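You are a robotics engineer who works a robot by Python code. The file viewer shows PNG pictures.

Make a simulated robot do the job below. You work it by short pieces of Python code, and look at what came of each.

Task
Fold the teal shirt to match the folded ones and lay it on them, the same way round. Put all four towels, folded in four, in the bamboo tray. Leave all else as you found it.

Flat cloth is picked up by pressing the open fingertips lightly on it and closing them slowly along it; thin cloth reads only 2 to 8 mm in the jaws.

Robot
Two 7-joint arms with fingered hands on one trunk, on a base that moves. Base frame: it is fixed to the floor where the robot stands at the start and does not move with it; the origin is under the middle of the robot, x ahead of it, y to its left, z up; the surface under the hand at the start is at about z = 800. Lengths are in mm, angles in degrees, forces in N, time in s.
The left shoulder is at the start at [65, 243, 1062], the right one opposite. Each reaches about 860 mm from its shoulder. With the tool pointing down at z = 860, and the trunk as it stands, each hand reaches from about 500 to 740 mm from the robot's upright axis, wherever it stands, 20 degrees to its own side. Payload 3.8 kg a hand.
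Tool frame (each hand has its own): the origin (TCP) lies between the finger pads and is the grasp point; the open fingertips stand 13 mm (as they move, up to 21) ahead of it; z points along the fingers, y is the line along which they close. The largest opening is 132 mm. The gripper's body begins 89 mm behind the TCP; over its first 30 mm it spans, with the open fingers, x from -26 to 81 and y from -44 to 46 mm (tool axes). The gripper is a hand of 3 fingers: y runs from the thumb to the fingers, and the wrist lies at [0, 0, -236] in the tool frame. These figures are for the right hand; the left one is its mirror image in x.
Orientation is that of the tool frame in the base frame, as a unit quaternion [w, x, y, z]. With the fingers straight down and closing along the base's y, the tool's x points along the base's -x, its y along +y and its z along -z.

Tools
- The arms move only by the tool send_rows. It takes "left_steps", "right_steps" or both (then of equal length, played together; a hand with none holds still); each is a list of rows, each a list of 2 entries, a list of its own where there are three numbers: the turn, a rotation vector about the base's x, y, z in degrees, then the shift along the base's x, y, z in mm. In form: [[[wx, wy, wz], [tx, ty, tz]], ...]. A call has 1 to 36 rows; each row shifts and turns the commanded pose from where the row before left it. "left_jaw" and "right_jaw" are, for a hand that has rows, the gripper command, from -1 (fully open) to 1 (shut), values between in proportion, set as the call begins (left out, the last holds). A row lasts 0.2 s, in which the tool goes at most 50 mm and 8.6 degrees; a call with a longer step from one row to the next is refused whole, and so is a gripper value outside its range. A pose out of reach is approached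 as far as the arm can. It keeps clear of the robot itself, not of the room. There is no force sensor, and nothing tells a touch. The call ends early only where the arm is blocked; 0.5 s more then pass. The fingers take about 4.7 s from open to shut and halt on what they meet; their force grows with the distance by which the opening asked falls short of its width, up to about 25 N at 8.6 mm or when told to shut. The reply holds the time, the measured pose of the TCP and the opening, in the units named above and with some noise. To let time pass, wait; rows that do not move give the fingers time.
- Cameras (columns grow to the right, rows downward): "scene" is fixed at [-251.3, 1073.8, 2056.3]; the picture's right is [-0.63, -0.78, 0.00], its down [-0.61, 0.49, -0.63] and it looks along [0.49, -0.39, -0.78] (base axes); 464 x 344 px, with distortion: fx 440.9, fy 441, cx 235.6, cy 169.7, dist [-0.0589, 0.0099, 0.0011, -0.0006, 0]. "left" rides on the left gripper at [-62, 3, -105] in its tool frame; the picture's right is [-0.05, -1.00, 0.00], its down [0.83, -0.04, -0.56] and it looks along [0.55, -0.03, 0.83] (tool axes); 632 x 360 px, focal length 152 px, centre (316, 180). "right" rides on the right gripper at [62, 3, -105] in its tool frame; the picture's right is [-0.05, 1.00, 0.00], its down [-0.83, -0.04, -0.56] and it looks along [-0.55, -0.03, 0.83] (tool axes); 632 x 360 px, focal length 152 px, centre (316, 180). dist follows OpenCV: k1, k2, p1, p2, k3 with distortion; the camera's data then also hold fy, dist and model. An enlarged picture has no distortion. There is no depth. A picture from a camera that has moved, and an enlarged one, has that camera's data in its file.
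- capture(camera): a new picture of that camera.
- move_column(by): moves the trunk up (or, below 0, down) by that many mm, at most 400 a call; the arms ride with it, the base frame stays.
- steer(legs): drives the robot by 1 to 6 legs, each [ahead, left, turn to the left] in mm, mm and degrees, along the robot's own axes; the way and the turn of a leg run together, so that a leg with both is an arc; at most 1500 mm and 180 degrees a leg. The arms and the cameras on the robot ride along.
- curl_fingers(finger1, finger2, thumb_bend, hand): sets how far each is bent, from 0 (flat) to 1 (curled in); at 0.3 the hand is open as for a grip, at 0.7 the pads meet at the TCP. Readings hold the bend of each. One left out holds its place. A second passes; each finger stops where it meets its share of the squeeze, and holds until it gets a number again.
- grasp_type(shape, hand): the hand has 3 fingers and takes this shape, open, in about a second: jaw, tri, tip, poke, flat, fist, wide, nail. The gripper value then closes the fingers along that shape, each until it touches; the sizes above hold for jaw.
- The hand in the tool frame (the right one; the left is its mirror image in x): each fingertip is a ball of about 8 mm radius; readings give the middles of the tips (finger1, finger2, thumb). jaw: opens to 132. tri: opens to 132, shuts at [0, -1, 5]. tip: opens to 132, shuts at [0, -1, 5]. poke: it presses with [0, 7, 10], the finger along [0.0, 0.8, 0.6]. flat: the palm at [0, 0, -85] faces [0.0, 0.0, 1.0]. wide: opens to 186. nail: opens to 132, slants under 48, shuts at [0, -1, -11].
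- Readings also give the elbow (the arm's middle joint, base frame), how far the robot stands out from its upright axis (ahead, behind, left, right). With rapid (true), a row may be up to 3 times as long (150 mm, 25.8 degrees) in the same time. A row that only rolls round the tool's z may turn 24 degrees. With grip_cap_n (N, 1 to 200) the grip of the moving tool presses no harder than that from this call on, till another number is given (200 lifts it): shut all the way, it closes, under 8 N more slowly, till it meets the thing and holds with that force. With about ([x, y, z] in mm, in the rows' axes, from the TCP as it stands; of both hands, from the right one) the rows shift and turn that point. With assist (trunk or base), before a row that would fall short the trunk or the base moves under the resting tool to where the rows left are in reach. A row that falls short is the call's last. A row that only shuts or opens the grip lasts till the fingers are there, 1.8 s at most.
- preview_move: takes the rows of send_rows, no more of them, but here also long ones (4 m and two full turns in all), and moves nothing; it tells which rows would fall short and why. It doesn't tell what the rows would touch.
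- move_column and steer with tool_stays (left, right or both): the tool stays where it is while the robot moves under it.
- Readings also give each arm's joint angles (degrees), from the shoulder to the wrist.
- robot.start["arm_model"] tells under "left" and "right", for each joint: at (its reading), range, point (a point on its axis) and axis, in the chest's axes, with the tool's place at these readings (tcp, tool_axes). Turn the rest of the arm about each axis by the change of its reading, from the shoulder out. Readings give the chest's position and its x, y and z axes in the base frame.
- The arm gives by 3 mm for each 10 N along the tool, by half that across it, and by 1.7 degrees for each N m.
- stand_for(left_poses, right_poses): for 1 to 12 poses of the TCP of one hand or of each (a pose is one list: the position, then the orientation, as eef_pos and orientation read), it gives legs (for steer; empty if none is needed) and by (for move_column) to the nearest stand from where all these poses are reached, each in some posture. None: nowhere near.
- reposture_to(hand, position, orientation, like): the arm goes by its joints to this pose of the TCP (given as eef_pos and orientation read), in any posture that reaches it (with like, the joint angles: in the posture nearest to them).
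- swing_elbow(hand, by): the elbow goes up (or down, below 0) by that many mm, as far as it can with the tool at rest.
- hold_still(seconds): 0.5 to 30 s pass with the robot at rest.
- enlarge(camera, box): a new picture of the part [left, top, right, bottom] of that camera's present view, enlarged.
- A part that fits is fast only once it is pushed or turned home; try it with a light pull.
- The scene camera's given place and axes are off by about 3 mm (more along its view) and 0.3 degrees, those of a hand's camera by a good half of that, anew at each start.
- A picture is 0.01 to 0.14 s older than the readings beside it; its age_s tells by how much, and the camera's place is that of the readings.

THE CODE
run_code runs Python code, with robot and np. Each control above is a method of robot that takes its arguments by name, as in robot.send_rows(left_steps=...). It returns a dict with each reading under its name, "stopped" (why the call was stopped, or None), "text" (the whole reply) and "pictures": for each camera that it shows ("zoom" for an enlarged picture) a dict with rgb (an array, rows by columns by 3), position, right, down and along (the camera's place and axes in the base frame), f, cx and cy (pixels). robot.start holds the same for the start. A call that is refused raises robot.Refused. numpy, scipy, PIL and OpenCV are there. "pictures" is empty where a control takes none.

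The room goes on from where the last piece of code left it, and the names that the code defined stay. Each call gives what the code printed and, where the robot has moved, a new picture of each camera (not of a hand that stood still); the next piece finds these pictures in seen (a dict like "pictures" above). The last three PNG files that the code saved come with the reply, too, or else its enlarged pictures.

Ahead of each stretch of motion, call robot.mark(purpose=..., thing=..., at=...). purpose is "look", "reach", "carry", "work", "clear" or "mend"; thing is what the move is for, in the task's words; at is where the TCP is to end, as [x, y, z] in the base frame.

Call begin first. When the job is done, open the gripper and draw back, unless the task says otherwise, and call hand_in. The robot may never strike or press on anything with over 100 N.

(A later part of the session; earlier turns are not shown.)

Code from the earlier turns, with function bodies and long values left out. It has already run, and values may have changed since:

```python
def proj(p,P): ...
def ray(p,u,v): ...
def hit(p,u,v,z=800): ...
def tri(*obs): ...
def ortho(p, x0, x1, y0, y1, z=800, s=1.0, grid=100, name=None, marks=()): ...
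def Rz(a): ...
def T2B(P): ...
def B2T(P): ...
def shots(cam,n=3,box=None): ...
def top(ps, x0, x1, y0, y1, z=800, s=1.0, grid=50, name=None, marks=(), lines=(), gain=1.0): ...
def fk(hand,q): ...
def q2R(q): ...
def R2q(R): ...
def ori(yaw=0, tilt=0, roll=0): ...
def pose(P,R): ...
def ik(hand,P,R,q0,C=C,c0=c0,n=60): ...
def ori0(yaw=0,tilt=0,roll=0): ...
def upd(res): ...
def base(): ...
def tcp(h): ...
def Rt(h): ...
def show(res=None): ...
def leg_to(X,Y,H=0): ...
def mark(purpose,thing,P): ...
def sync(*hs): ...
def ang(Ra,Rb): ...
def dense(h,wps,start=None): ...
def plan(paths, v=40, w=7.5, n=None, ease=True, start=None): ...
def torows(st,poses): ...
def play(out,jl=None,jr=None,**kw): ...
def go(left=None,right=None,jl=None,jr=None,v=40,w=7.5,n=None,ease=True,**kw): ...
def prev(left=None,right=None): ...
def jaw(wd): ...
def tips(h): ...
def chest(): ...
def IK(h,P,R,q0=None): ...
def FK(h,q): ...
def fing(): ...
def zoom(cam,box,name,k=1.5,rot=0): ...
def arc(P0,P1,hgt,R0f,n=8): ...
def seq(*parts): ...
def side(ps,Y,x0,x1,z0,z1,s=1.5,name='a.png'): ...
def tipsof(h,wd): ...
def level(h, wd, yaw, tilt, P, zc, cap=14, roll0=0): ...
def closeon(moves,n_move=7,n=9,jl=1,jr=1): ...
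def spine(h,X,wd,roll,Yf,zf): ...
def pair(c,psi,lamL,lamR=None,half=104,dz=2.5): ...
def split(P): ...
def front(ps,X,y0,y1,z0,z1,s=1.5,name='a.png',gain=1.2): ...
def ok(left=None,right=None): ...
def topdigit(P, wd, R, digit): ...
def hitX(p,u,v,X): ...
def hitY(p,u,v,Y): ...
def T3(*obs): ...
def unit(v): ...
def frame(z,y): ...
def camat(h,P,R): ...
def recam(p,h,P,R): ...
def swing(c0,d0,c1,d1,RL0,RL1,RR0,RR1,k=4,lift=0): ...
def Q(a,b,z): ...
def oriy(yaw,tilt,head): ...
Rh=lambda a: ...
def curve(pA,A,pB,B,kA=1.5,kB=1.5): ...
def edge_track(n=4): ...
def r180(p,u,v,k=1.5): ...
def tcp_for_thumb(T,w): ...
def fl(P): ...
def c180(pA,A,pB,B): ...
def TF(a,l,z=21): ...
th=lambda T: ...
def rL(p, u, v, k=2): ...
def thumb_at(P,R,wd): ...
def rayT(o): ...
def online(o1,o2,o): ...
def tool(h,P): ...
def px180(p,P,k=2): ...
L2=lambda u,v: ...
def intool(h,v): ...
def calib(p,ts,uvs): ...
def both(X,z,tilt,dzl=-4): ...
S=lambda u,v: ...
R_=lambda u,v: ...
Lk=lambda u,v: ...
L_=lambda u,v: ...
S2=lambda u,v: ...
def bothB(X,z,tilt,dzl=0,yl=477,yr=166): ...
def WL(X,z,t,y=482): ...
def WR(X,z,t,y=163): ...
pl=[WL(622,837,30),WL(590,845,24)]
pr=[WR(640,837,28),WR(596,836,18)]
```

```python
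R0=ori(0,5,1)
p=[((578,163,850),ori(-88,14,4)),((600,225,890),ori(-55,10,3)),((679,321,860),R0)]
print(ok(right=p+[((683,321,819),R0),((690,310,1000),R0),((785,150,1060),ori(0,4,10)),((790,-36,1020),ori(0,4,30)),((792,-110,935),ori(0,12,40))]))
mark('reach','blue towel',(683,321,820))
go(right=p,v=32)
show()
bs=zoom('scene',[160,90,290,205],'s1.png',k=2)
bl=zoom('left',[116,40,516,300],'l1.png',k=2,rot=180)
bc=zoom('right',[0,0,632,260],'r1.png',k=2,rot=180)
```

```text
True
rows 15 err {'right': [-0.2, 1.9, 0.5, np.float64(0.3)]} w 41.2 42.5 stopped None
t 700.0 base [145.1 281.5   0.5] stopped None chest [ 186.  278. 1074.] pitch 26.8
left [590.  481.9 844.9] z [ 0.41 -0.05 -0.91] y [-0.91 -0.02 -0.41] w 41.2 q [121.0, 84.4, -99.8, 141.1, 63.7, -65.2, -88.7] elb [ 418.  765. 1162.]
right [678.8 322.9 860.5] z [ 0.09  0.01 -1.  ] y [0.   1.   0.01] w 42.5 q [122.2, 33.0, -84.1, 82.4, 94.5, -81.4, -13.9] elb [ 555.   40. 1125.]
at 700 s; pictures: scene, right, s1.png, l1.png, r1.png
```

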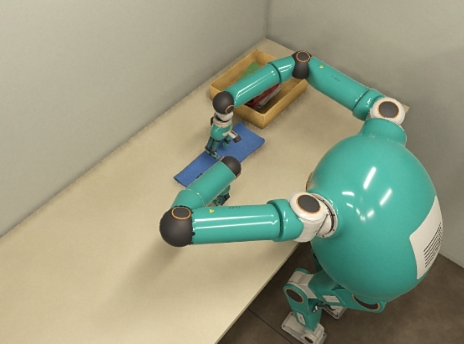

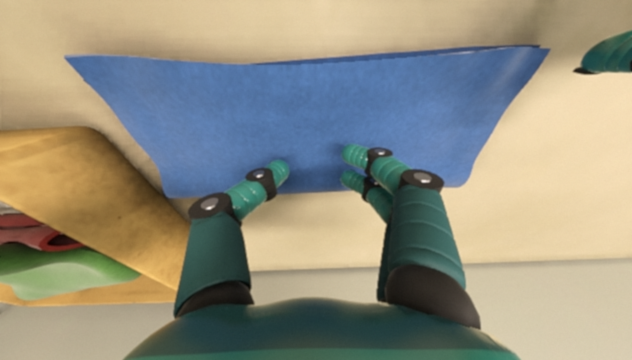

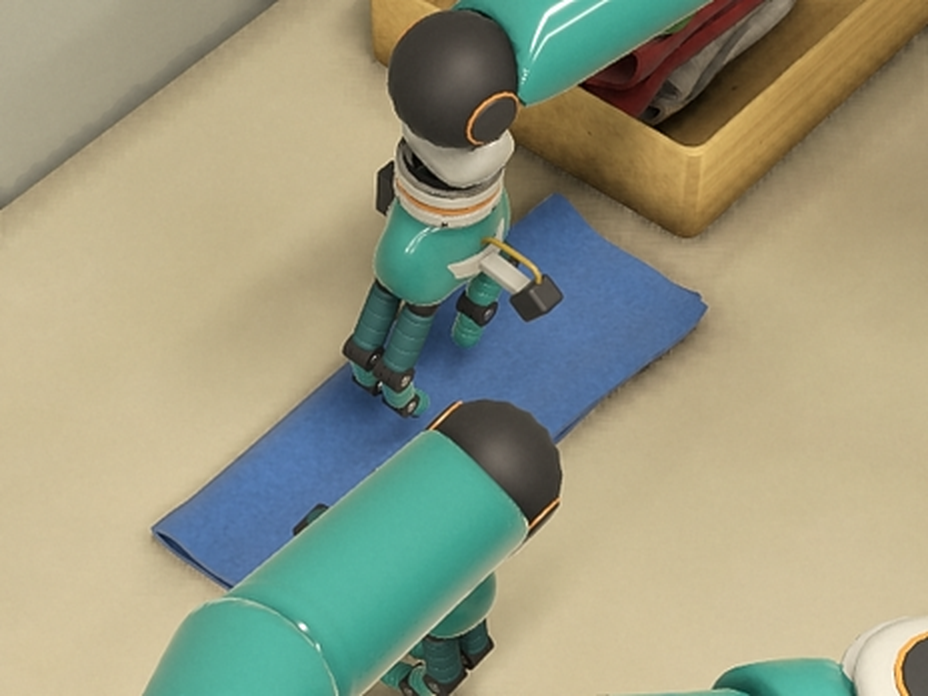

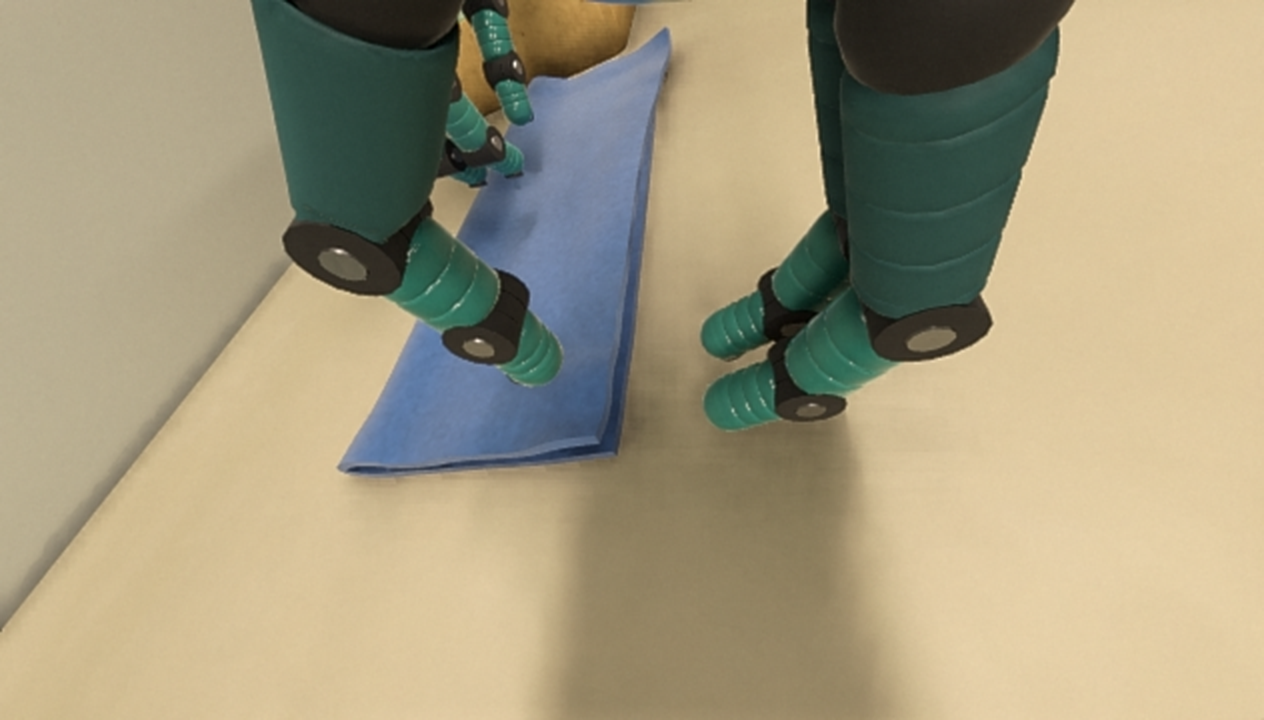

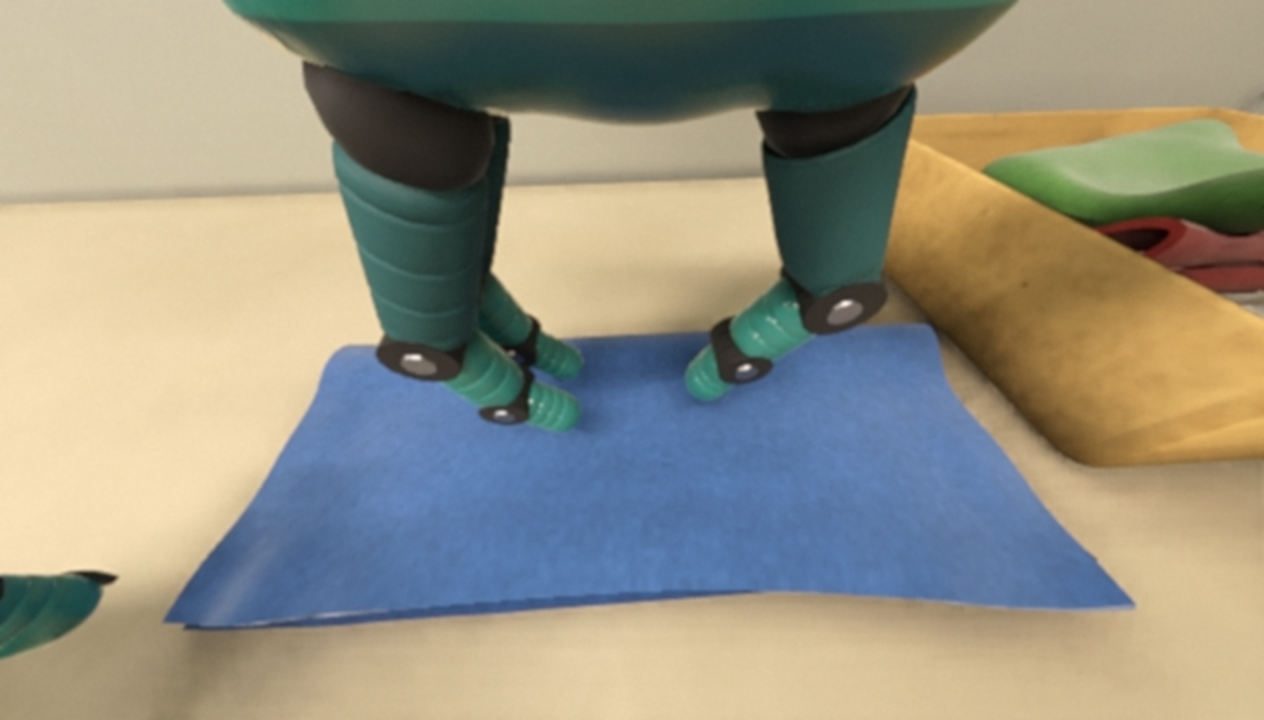

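```python
for uv,z in [((185,630),803),((165,622),812),((1135,606),815),((335,352),816),((932,328),816),((630,337),817),((630,603),803),((630,595),809),((265,485),809),((1005,460),809)]: print(uv,B2T(hit(*R_(*uv),z)).round(0))
```

```text
(185, 630) [608. 503. 803.]
(165, 622) [611. 502. 812.]
(1135, 606) [597. 146. 815.]
(335, 352) [740. 506. 816.]
(932, 328) [734. 128. 816.]
(630, 337) [739. 320. 817.]
(630, 603) [607. 328. 803.]
(630, 595) [610. 327. 809.]
(265, 485) [661. 502. 809.]
(1005, 460) [652. 142. 809.]
at 700 s; pictures: none, as the robot has not moved
```

```python
R0=ori(-1,4,1)
go(right=[((679,323,820.5),R0)],v=14)
fing()
```

```text
rows 5 err {'right': [0.4, 1.9, 2.9, np.float64(0.4)]} w 41.2 42.5 stopped None
left [[-11.9, 28.1, 5.2], [11.5, 29.2, 5.6], [0.1, -29.1, 3.9]] [0.58, 0.58, 0.58] tipz [828.1 828.6 853.6]
right [[12.3, 28.2, 5.1], [-11.2, 28.8, 4.7], [-0.7, -29.7, 4.1]] [0.58, 0.57, 0.57] tipz [817.9 820.1 818.8]
at 701 s; pictures: scene, right
```

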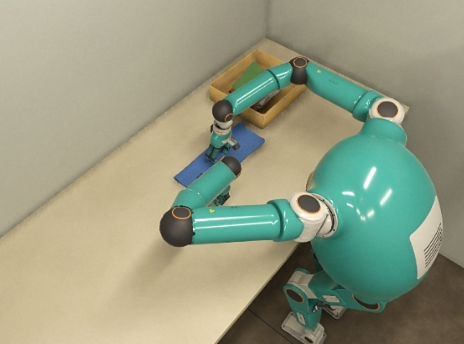

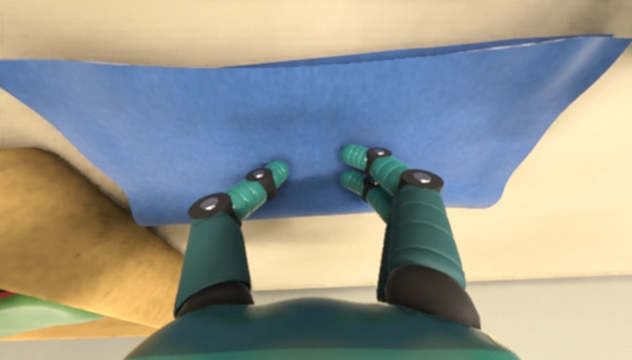

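```python
R0=ori(-1,3,2)
closeon({'right':((679,323,820),R0)},n_move=1,n=9)
fing()
bl=zoom('left',[270,170,450,300],'l1.png',k=2,rot=180)
bc=zoom('right',[0,0,632,260],'r1.png',k=2,rot=180)
```

```text
rows 9 err {'right': [0.5, 3.9, 3.8, np.float64(0.3)]} w 41.2 4.0 stopped None
left [[-11.9, 28.1, 5.2], [11.5, 29.2, 5.6], [0.1, -29.1, 3.9]] [0.58, 0.58, 0.58] tipz [827.9 828.4 853.4]
right [[11.5, 12.6, 6.0], [-11.6, 10.7, 6.6], [0.5, -15.7, 4.4]] [0.67, 0.68, 0.68] tipz [817.6 818.3 818.8]
at 704 s; pictures: scene, right, l1.png, r1.png
```

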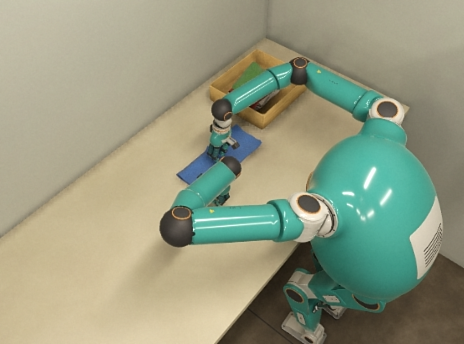

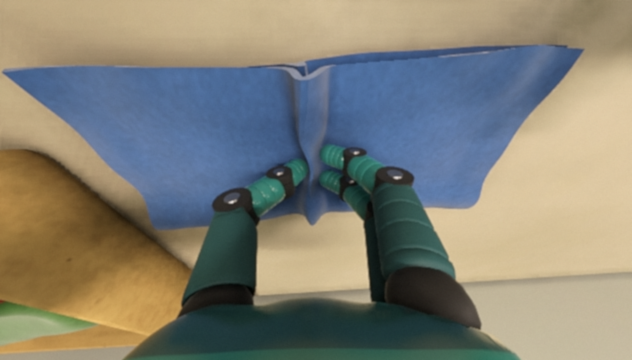

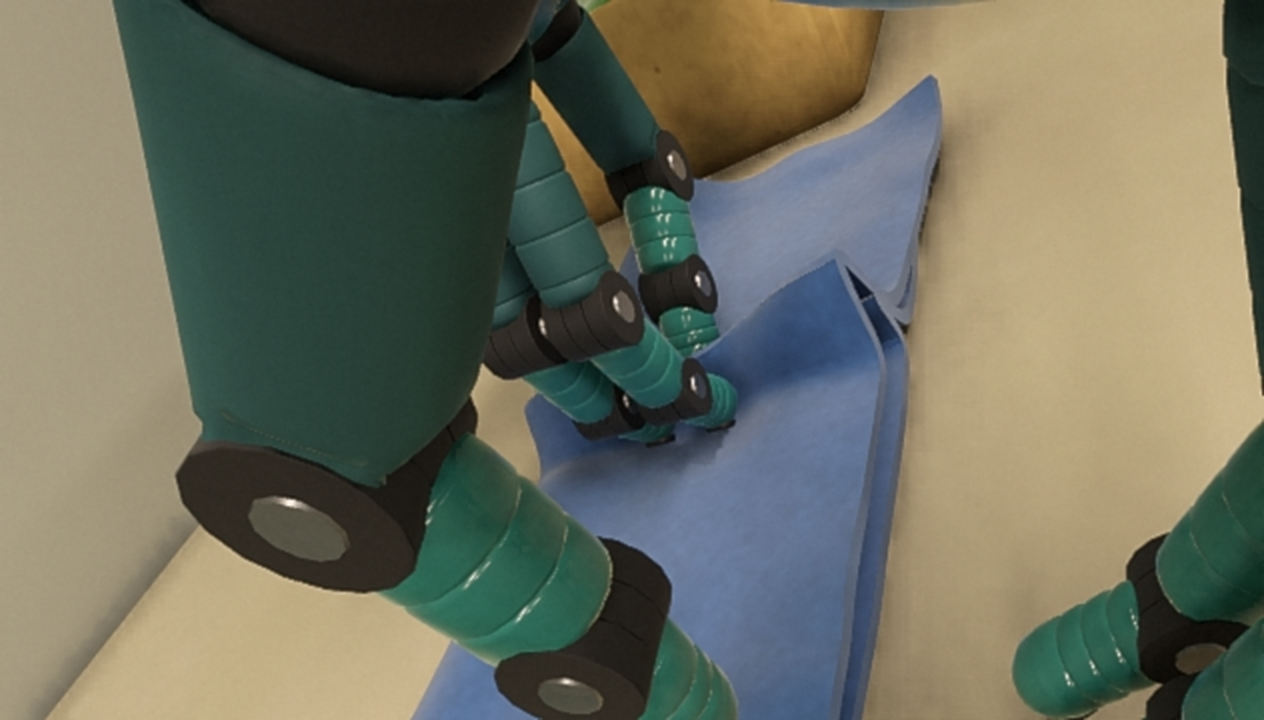

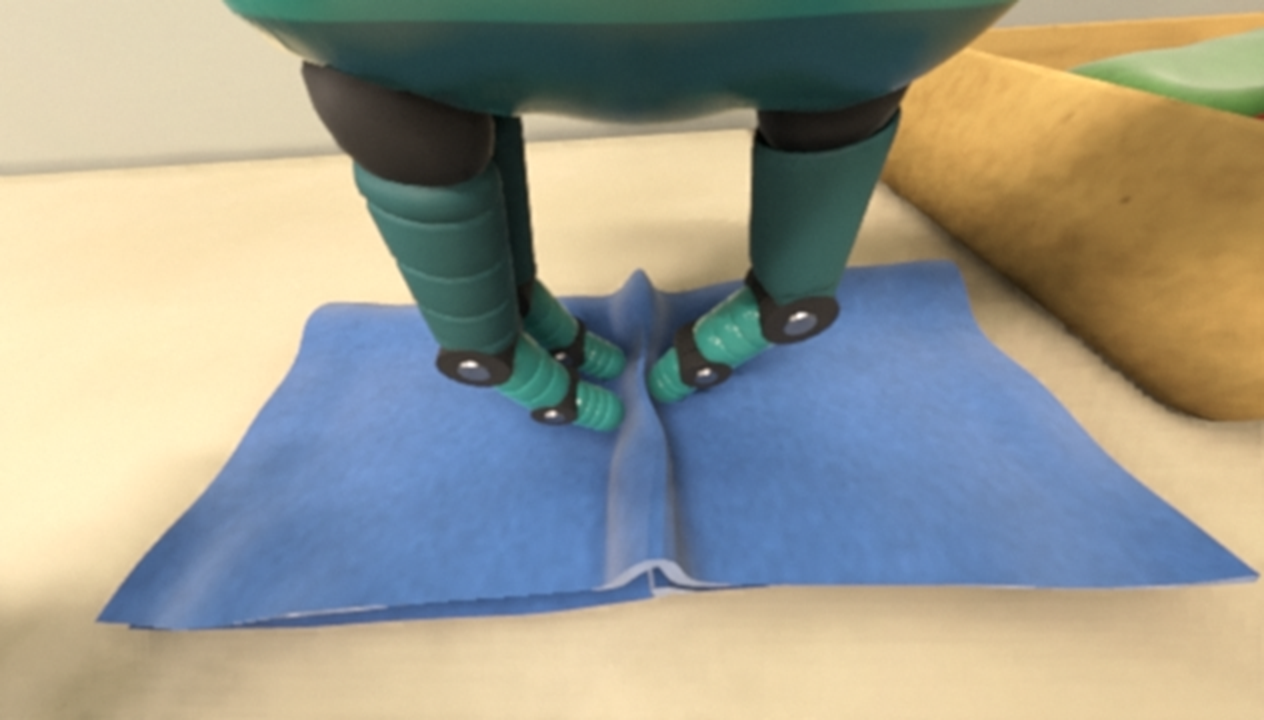

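```python
mark('work','blue towel',(685,320,990))
go(right=[((679,323,836),R0),((680,323,905),R0)],v=16)
fing()
bl=zoom('left',[270,170,450,300],'l1.png',k=1.5,rot=180)
bc=zoom('right',[66,0,566,260],'r1.png',k=2,rot=180)
```

```text
rows 8 err {'right': [-0.6, 1.7, 0.0, np.float64(0.2)]} w 41.2 2.5 stopped None
left [[-11.9, 28.1, 5.2], [11.5, 29.2, 5.6], [0.1, -29.1, 3.9]] [0.58, 0.58, 0.58] tipz [828.  828.4 853.3]
right [[11.8, 7.9, 5.4], [-12.5, 7.3, 6.3], [0.5, -11.9, 4.2]] [0.7, 0.7, 0.68] tipz [899.2 899.6 900.4]
at 706 s; pictures: scene, right, l1.png, r1.png
```

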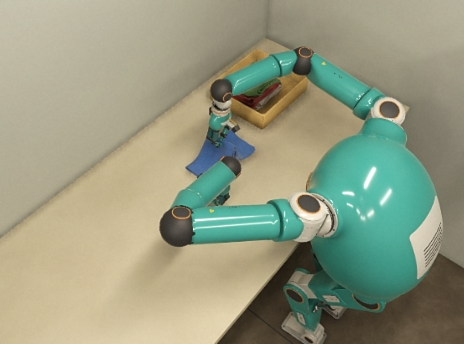

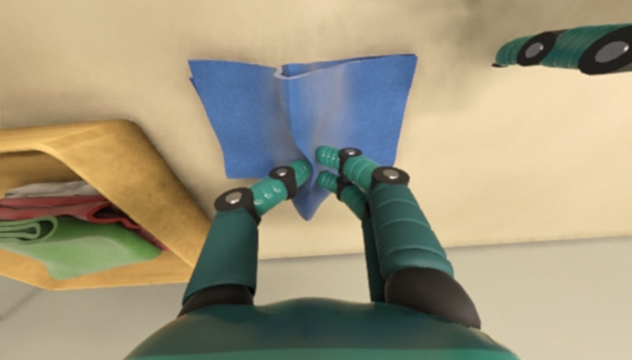

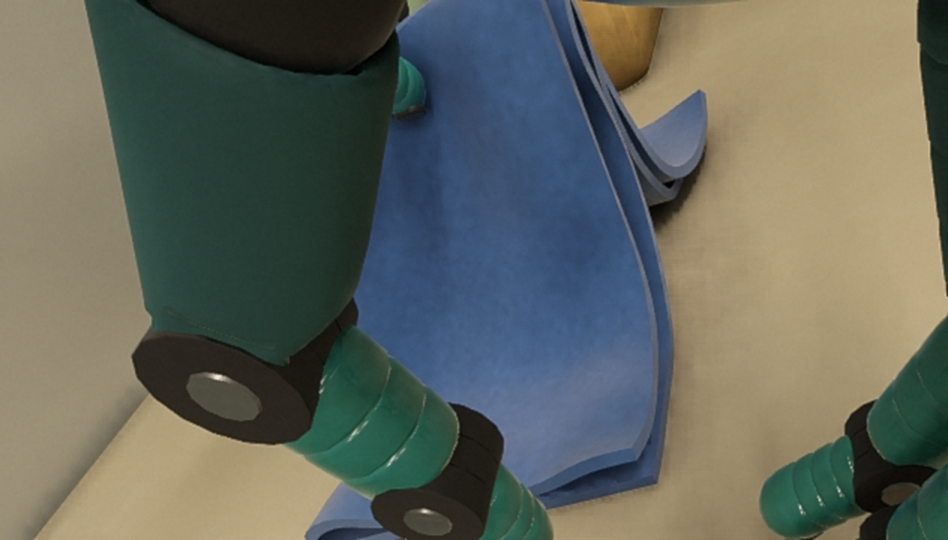

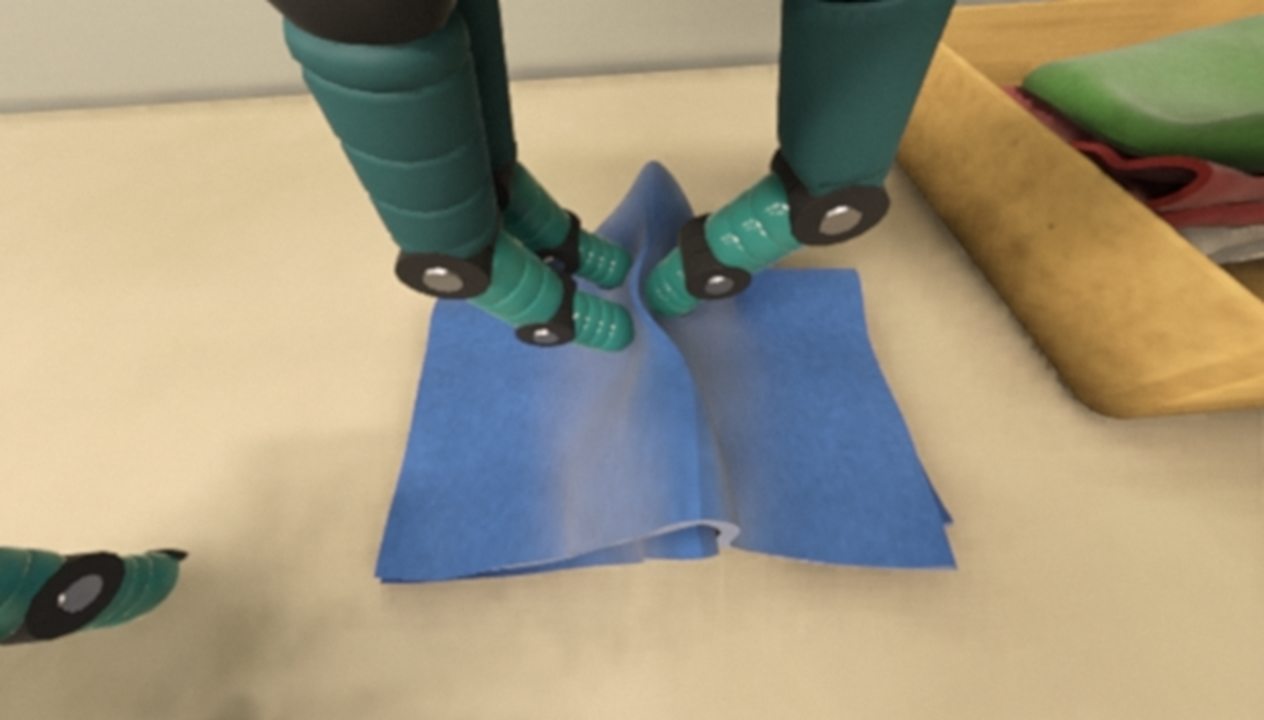

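```python
pr=[((688,318,990),R0),((790,195,1035),ori(0,3,8))]
pl=[((585,490,900),ori(90,22,-12)),((580,490,980),ori(90,20,-30))]
mark('carry','blue towel',(792,-110,935))
if ok(left=pl,right=pr): go(left=pl,right=pr,v=24)
show()
bs=zoom('scene',[170,30,310,150],'s1.png',k=2)
bl=zoom('left',[236,170,396,310],'l1.png',k=2,rot=180)
bc=zoom('right',[146,30,446,230],'r1.png',k=2,rot=180)
```

```text
rows 13 err {'left': [0.2, -0.4, 0.0, np.float64(0.2)], 'right': [-0.0, 1.1, 0.4, np.float64(0.2)]} w 41.2 2.5 stopped None
t 708.6 base [145.1 281.5   0.5] stopped None chest [ 186.  277. 1073.] pitch 26.9
left [580.2 489.6 980. ] z [ 0.34 -0.47 -0.81] y [-0.94 -0.17 -0.3 ] w 41.2 q [128.8, 109.0, -89.5, 134.4, 110.7, -52.1, -123.9] elb [ 291.  817. 1174.]
right [ 790.   196.1 1035.4] z [ 0.05  0.14 -0.99] y [-0.    0.99  0.14] w 2.5 q [131.0, 42.0, -76.2, 50.8, 105.2, -97.4, -49.3] elb [ 538.    4. 1187.]
at 710 s; pictures: scene, right, left, s1.png, l1.png, r1.png
```

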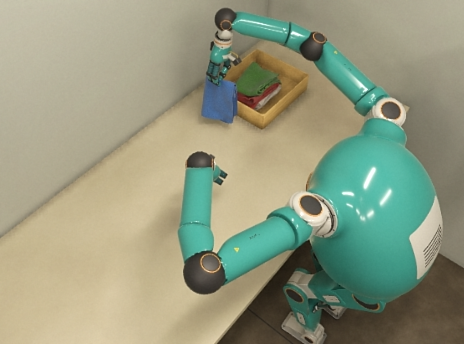

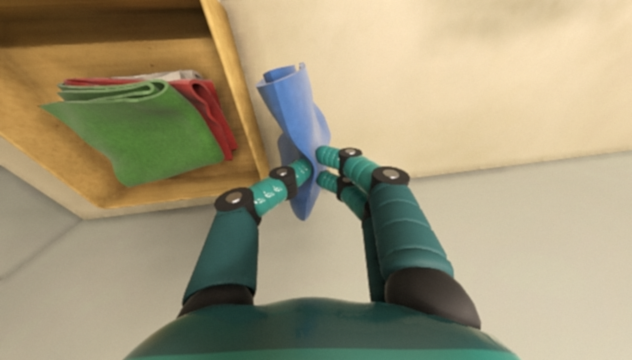

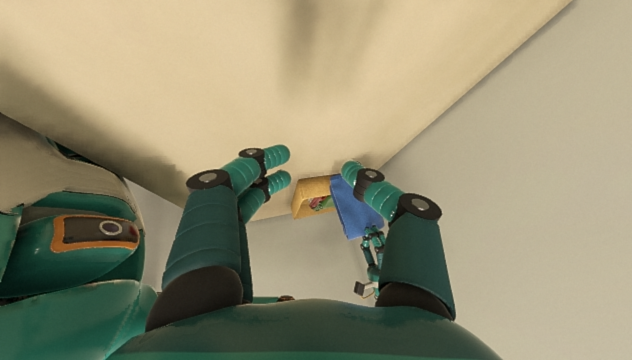

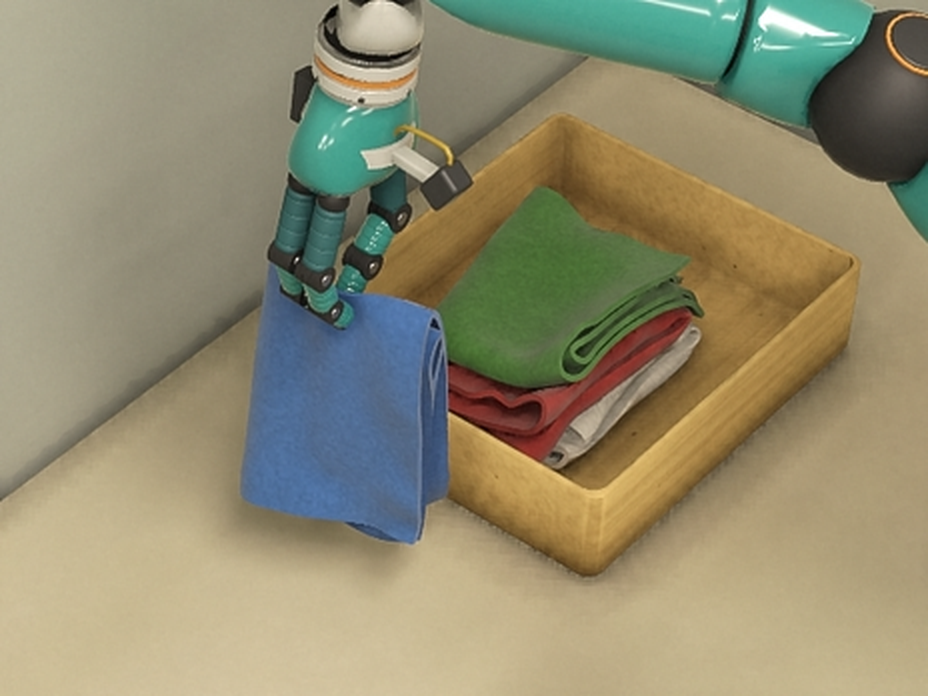

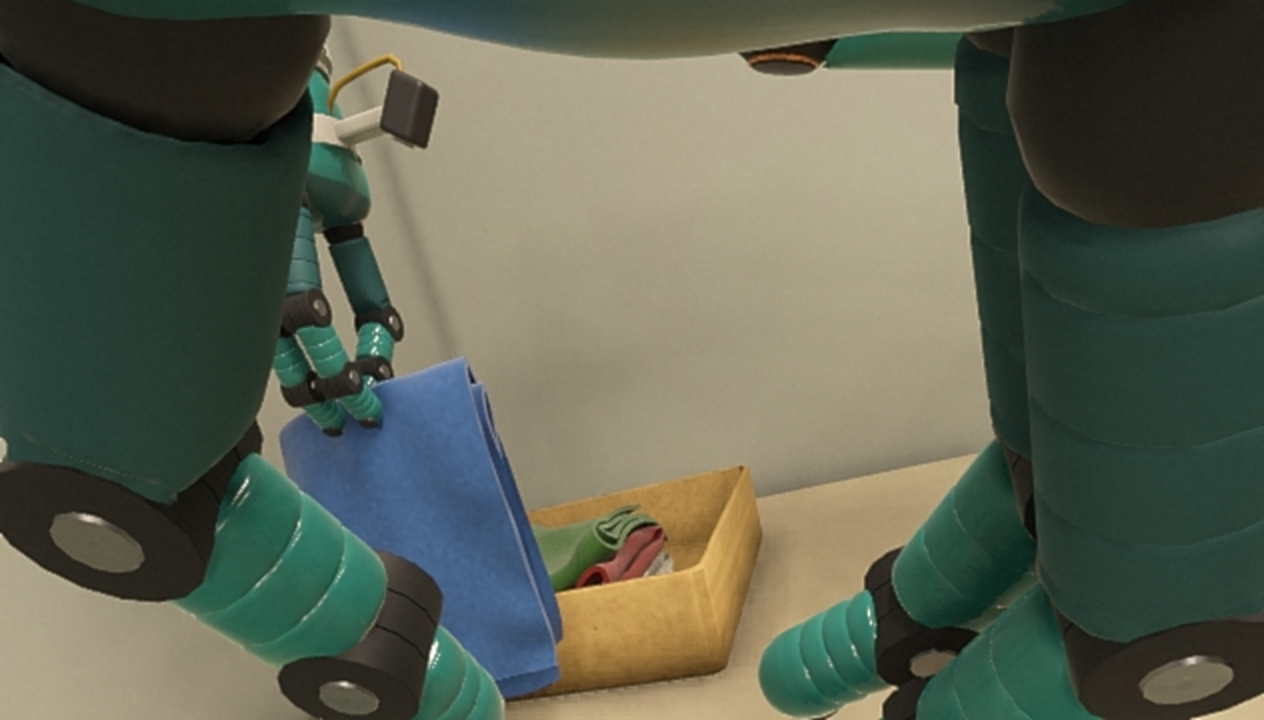

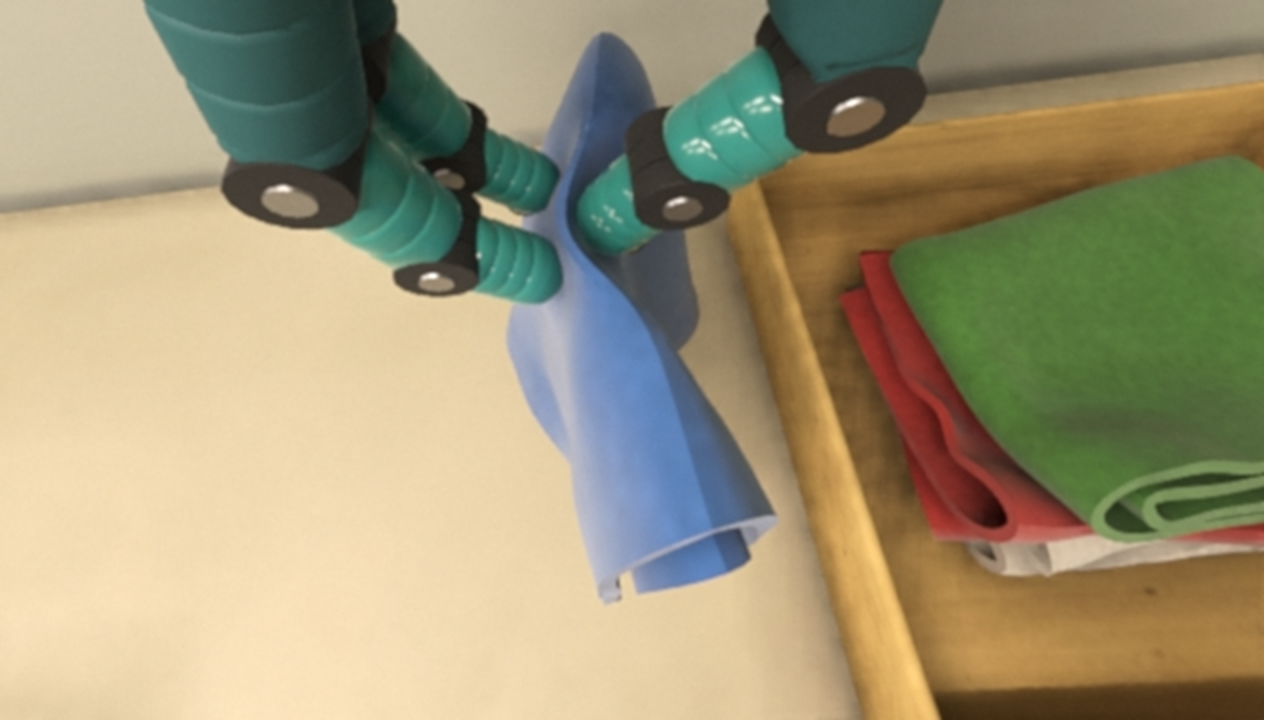

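```python
p=[((792,100,1030),ori(0,3,16)),((792,10,1020),ori(0,3,26)),((792,-30,1014),ori(0,3,30))]
p2=[((793,-65,1000),ori(0,4,34)),((793,-100,966),ori(0,8,38)),((793,-116,936),ori(0,11,40))]
if ok(right=p+p2): go(right=p,v=20)
show()
bs=zoom('scene',[205,25,315,125],'s1.png',k=2)
bl=zoom('left',[276,170,366,240],'l1.png',k=1.6,rot=180)
bc=zoom('right',[146,30,466,260],'r1.png',k=2,rot=180)
```

```text
rows 14 err {'right': [0.2, 1.9, -0.1, np.float64(0.2)]} w 41.2 2.8 stopped None
t 713.4 base [145.1 281.5   0.5] stopped None chest [ 185.  278. 1077.] pitch 26.5
left [580.1 489.6 980. ] z [ 0.34 -0.47 -0.81] y [-0.94 -0.17 -0.3 ] w 41.2 q [128.1, 108.7, -90.1, 134.5, 110.1, -51.3, -123.9] elb [ 291.  817. 1178.]
right [ 792.2  -28.1 1013.9] z [ 0.05  0.5  -0.87] y [0.   0.87 0.5 ] w 2.8 q [112.6, 67.0, -62.4, 46.3, 116.2, -98.0, -77.1] elb [ 491. -144. 1139.]
at 714 s; pictures: scene, right, s1.png, l1.png, r1.png
```

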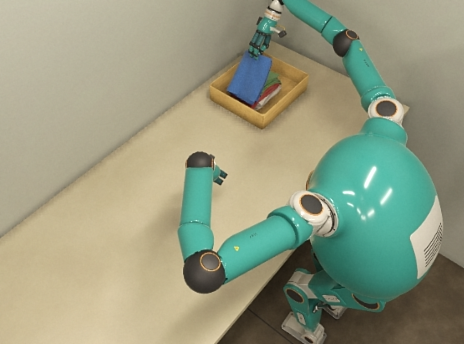

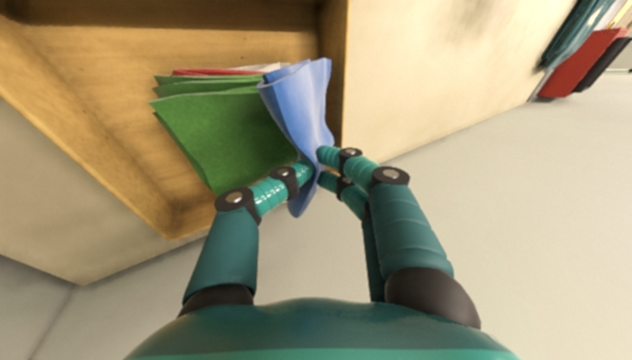

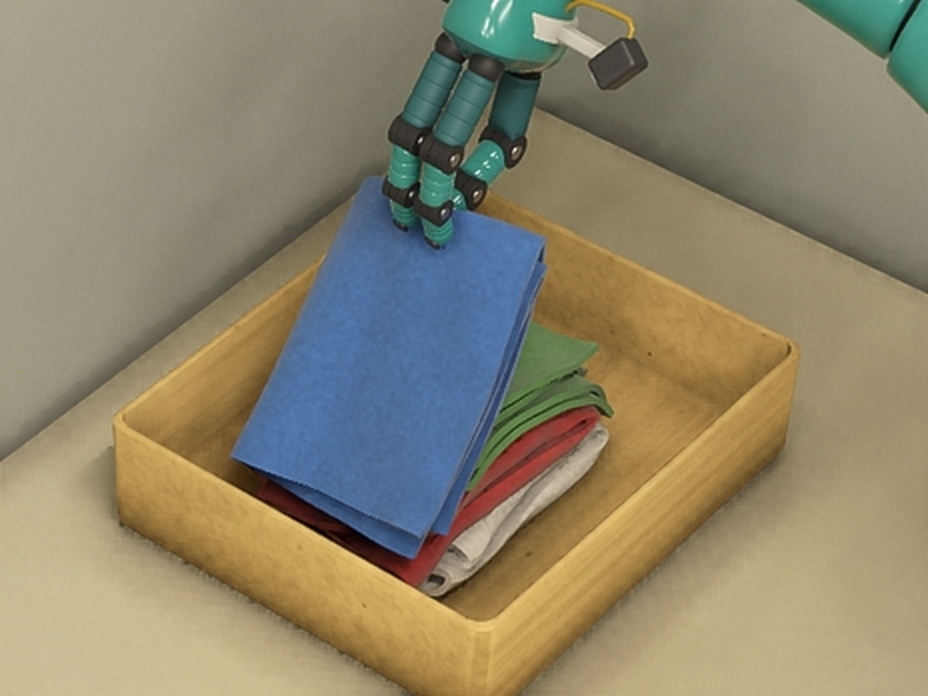

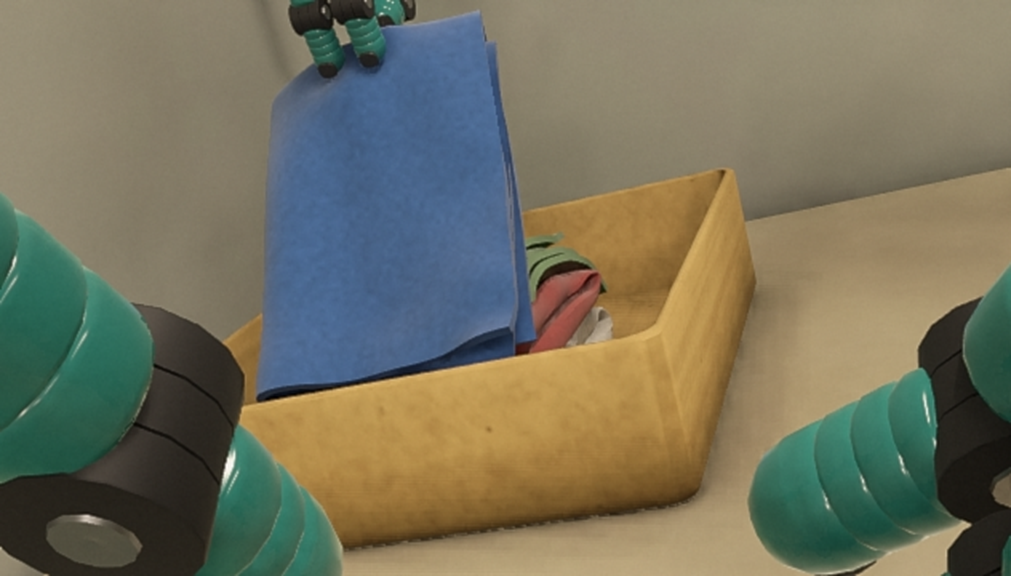

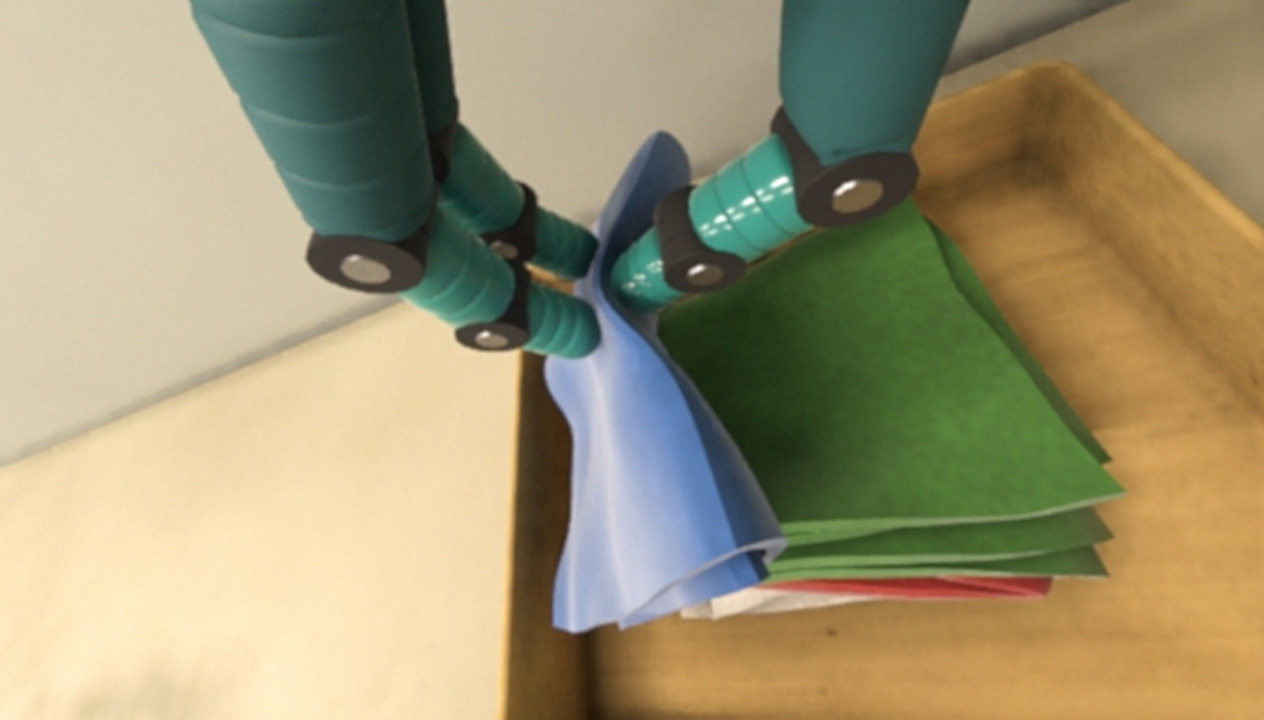

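```python
Lk=lambda u,v:r180(bl,u,v,1.6)
print('top near',T3(S(428,535),Lk(512,330),R_(555,625)),T3(Lk(512,330),R_(555,625)))
print('2nd near',T3(S(414,557),Lk(515,355),R_(575,632)))
print('low near',T3(S(447,533),Lk(535,340),R_(622,628)),T3(Lk(535,340),R_(622,628)))
print('far',T3(S(233,457),Lk(258,397),R_(548,370)))
print('green',T3(S(598,345),R_(1125,491)),B2T(hit(*R_(915,205),885)).round(0))
```

```text
top near (array([720.5,  69.4, 886.3]), array([5.6, 5.3, 2.8])) (array([718.5,  74.4, 882.2]), array([0.3, 0.3]))
2nd near (array([721.3,  72.2, 872.5]), array([7. , 2.6, 6.5]))
low near (array([719.7,  46.5, 871.8]), array([6.8, 4.7, 4. ])) (array([716.7,  49.2, 867.8]), array([1.2, 1.2]))
far (array([847.1,  83.1, 880.3]), array([9. , 2.6, 8.1]))
green (array([ 744.9, -132.6,  889.4]), array([2.6, 2.6])) [ 864. -127.  885.]
at 714 s; pictures: none, as the robot has not moved
```

```python
p=[((795,-46,1026),ori(0,3,30)),((797,-86,992),ori(0,3,35))]
for t in (3,6,9):
    pf=[((799,-114,940),ori(0,t,38))]
    if ok(right=p+pf+[((799,-140,955),ori(0,t+4,26))]): print('tilt',t);break
go(right=p,v=14)
show()
bs=zoom('scene',[205,25,315,125],'s1.png',k=2)
bl=zoom('left',[276,170,366,240],'l1.png',k=1.6,rot=180)
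bc=zoom('right',[146,30,466,260],'r1.png',k=2,rot=180)
```

```text
right hand would fall short: row 3 (row 3: the arm is stretched; short by 28.0 mm and 1.0 degrees; another posture of the arm reaches the last pose; with assist the robot looks for a place from which the rows are in reach)
right fingertips at the last pose, as now bent (base frame): [[797.0, 35.0, 953.0], [821.0, 39.0, 955.0], [813.0, 20.0, 948.0]]
tilt 6
rows 8 err {'right': [0.9, 1.9, -0.1, np.float64(0.2)]} w 41.2 2.8 stopped None
t 715.6 base [145.1 281.5   0.5] stopped None chest [ 185.  278. 1077.] pitch 26.5
left [580.2 489.8 980. ] z [ 0.34 -0.47 -0.81] y [-0.94 -0.17 -0.3 ] w 41.2 q [128.1, 108.7, -90.1, 134.5, 110.1, -51.3, -123.9] elb [ 291.  817. 1178.]
right [797.9 -84.1 991.9] z [ 0.05  0.57 -0.82] y [0.   0.82 0.57] w 2.8 q [112.0, 61.7, -60.7, 22.6, 115.1, -104.5, -94.2] elb [ 508. -121. 1129.]
at 716 s; pictures: scene, right, s1.png, l1.png, r1.png
```

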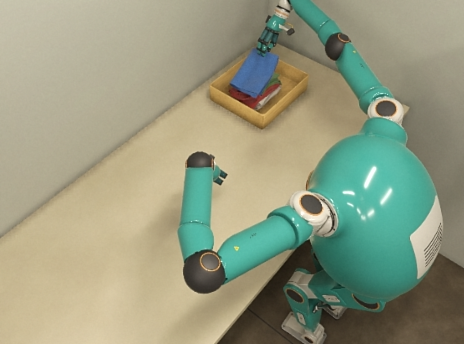

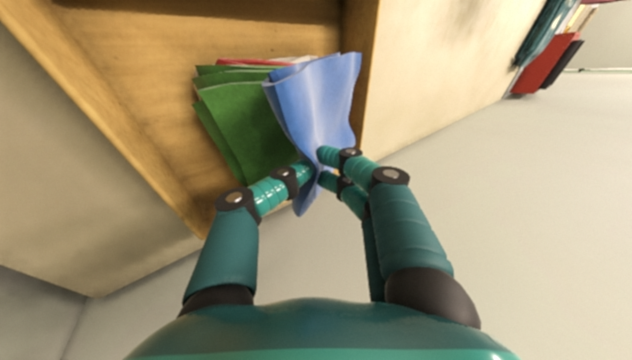

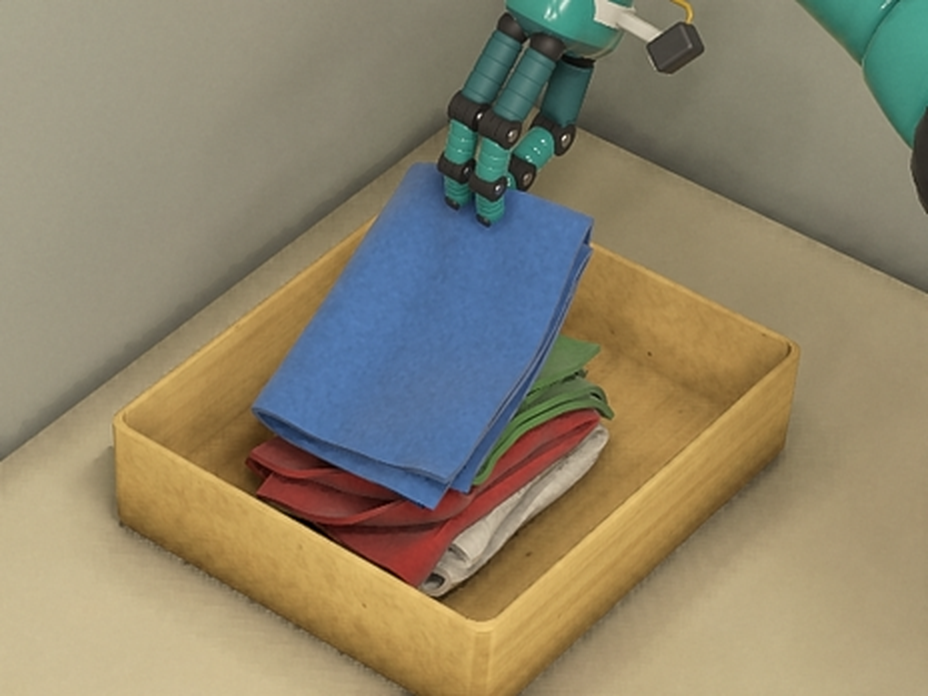

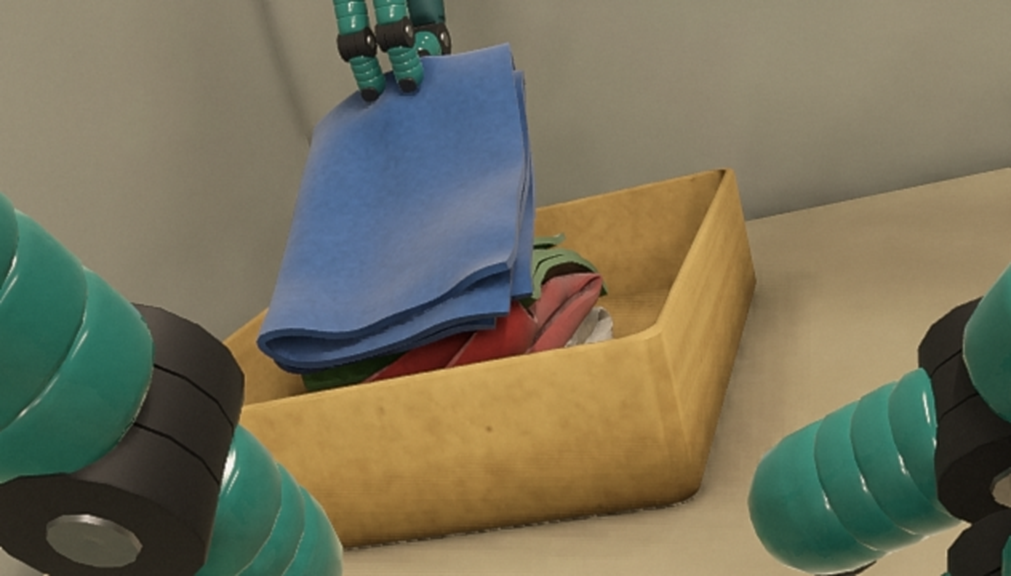

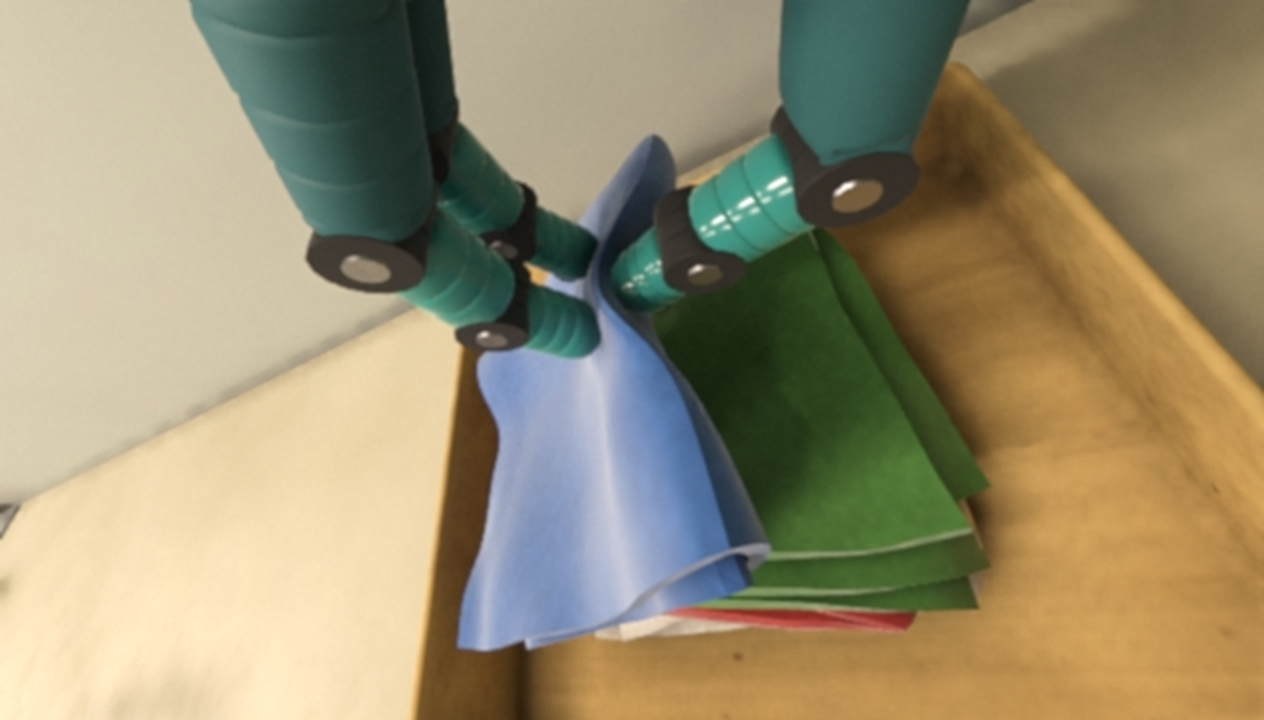

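```python
z1=zoom('scene',[230,78,272,112],'s1.png',k=2)
z2=zoom('left',[305,190,350,222],'l1.png',k=2,rot=180)
z3=zoom('right',[250,40,380,110],'r1.png',k=2,rot=180)
```

```text
at 716 s; pictures: s1.png, l1.png, r1.png
```

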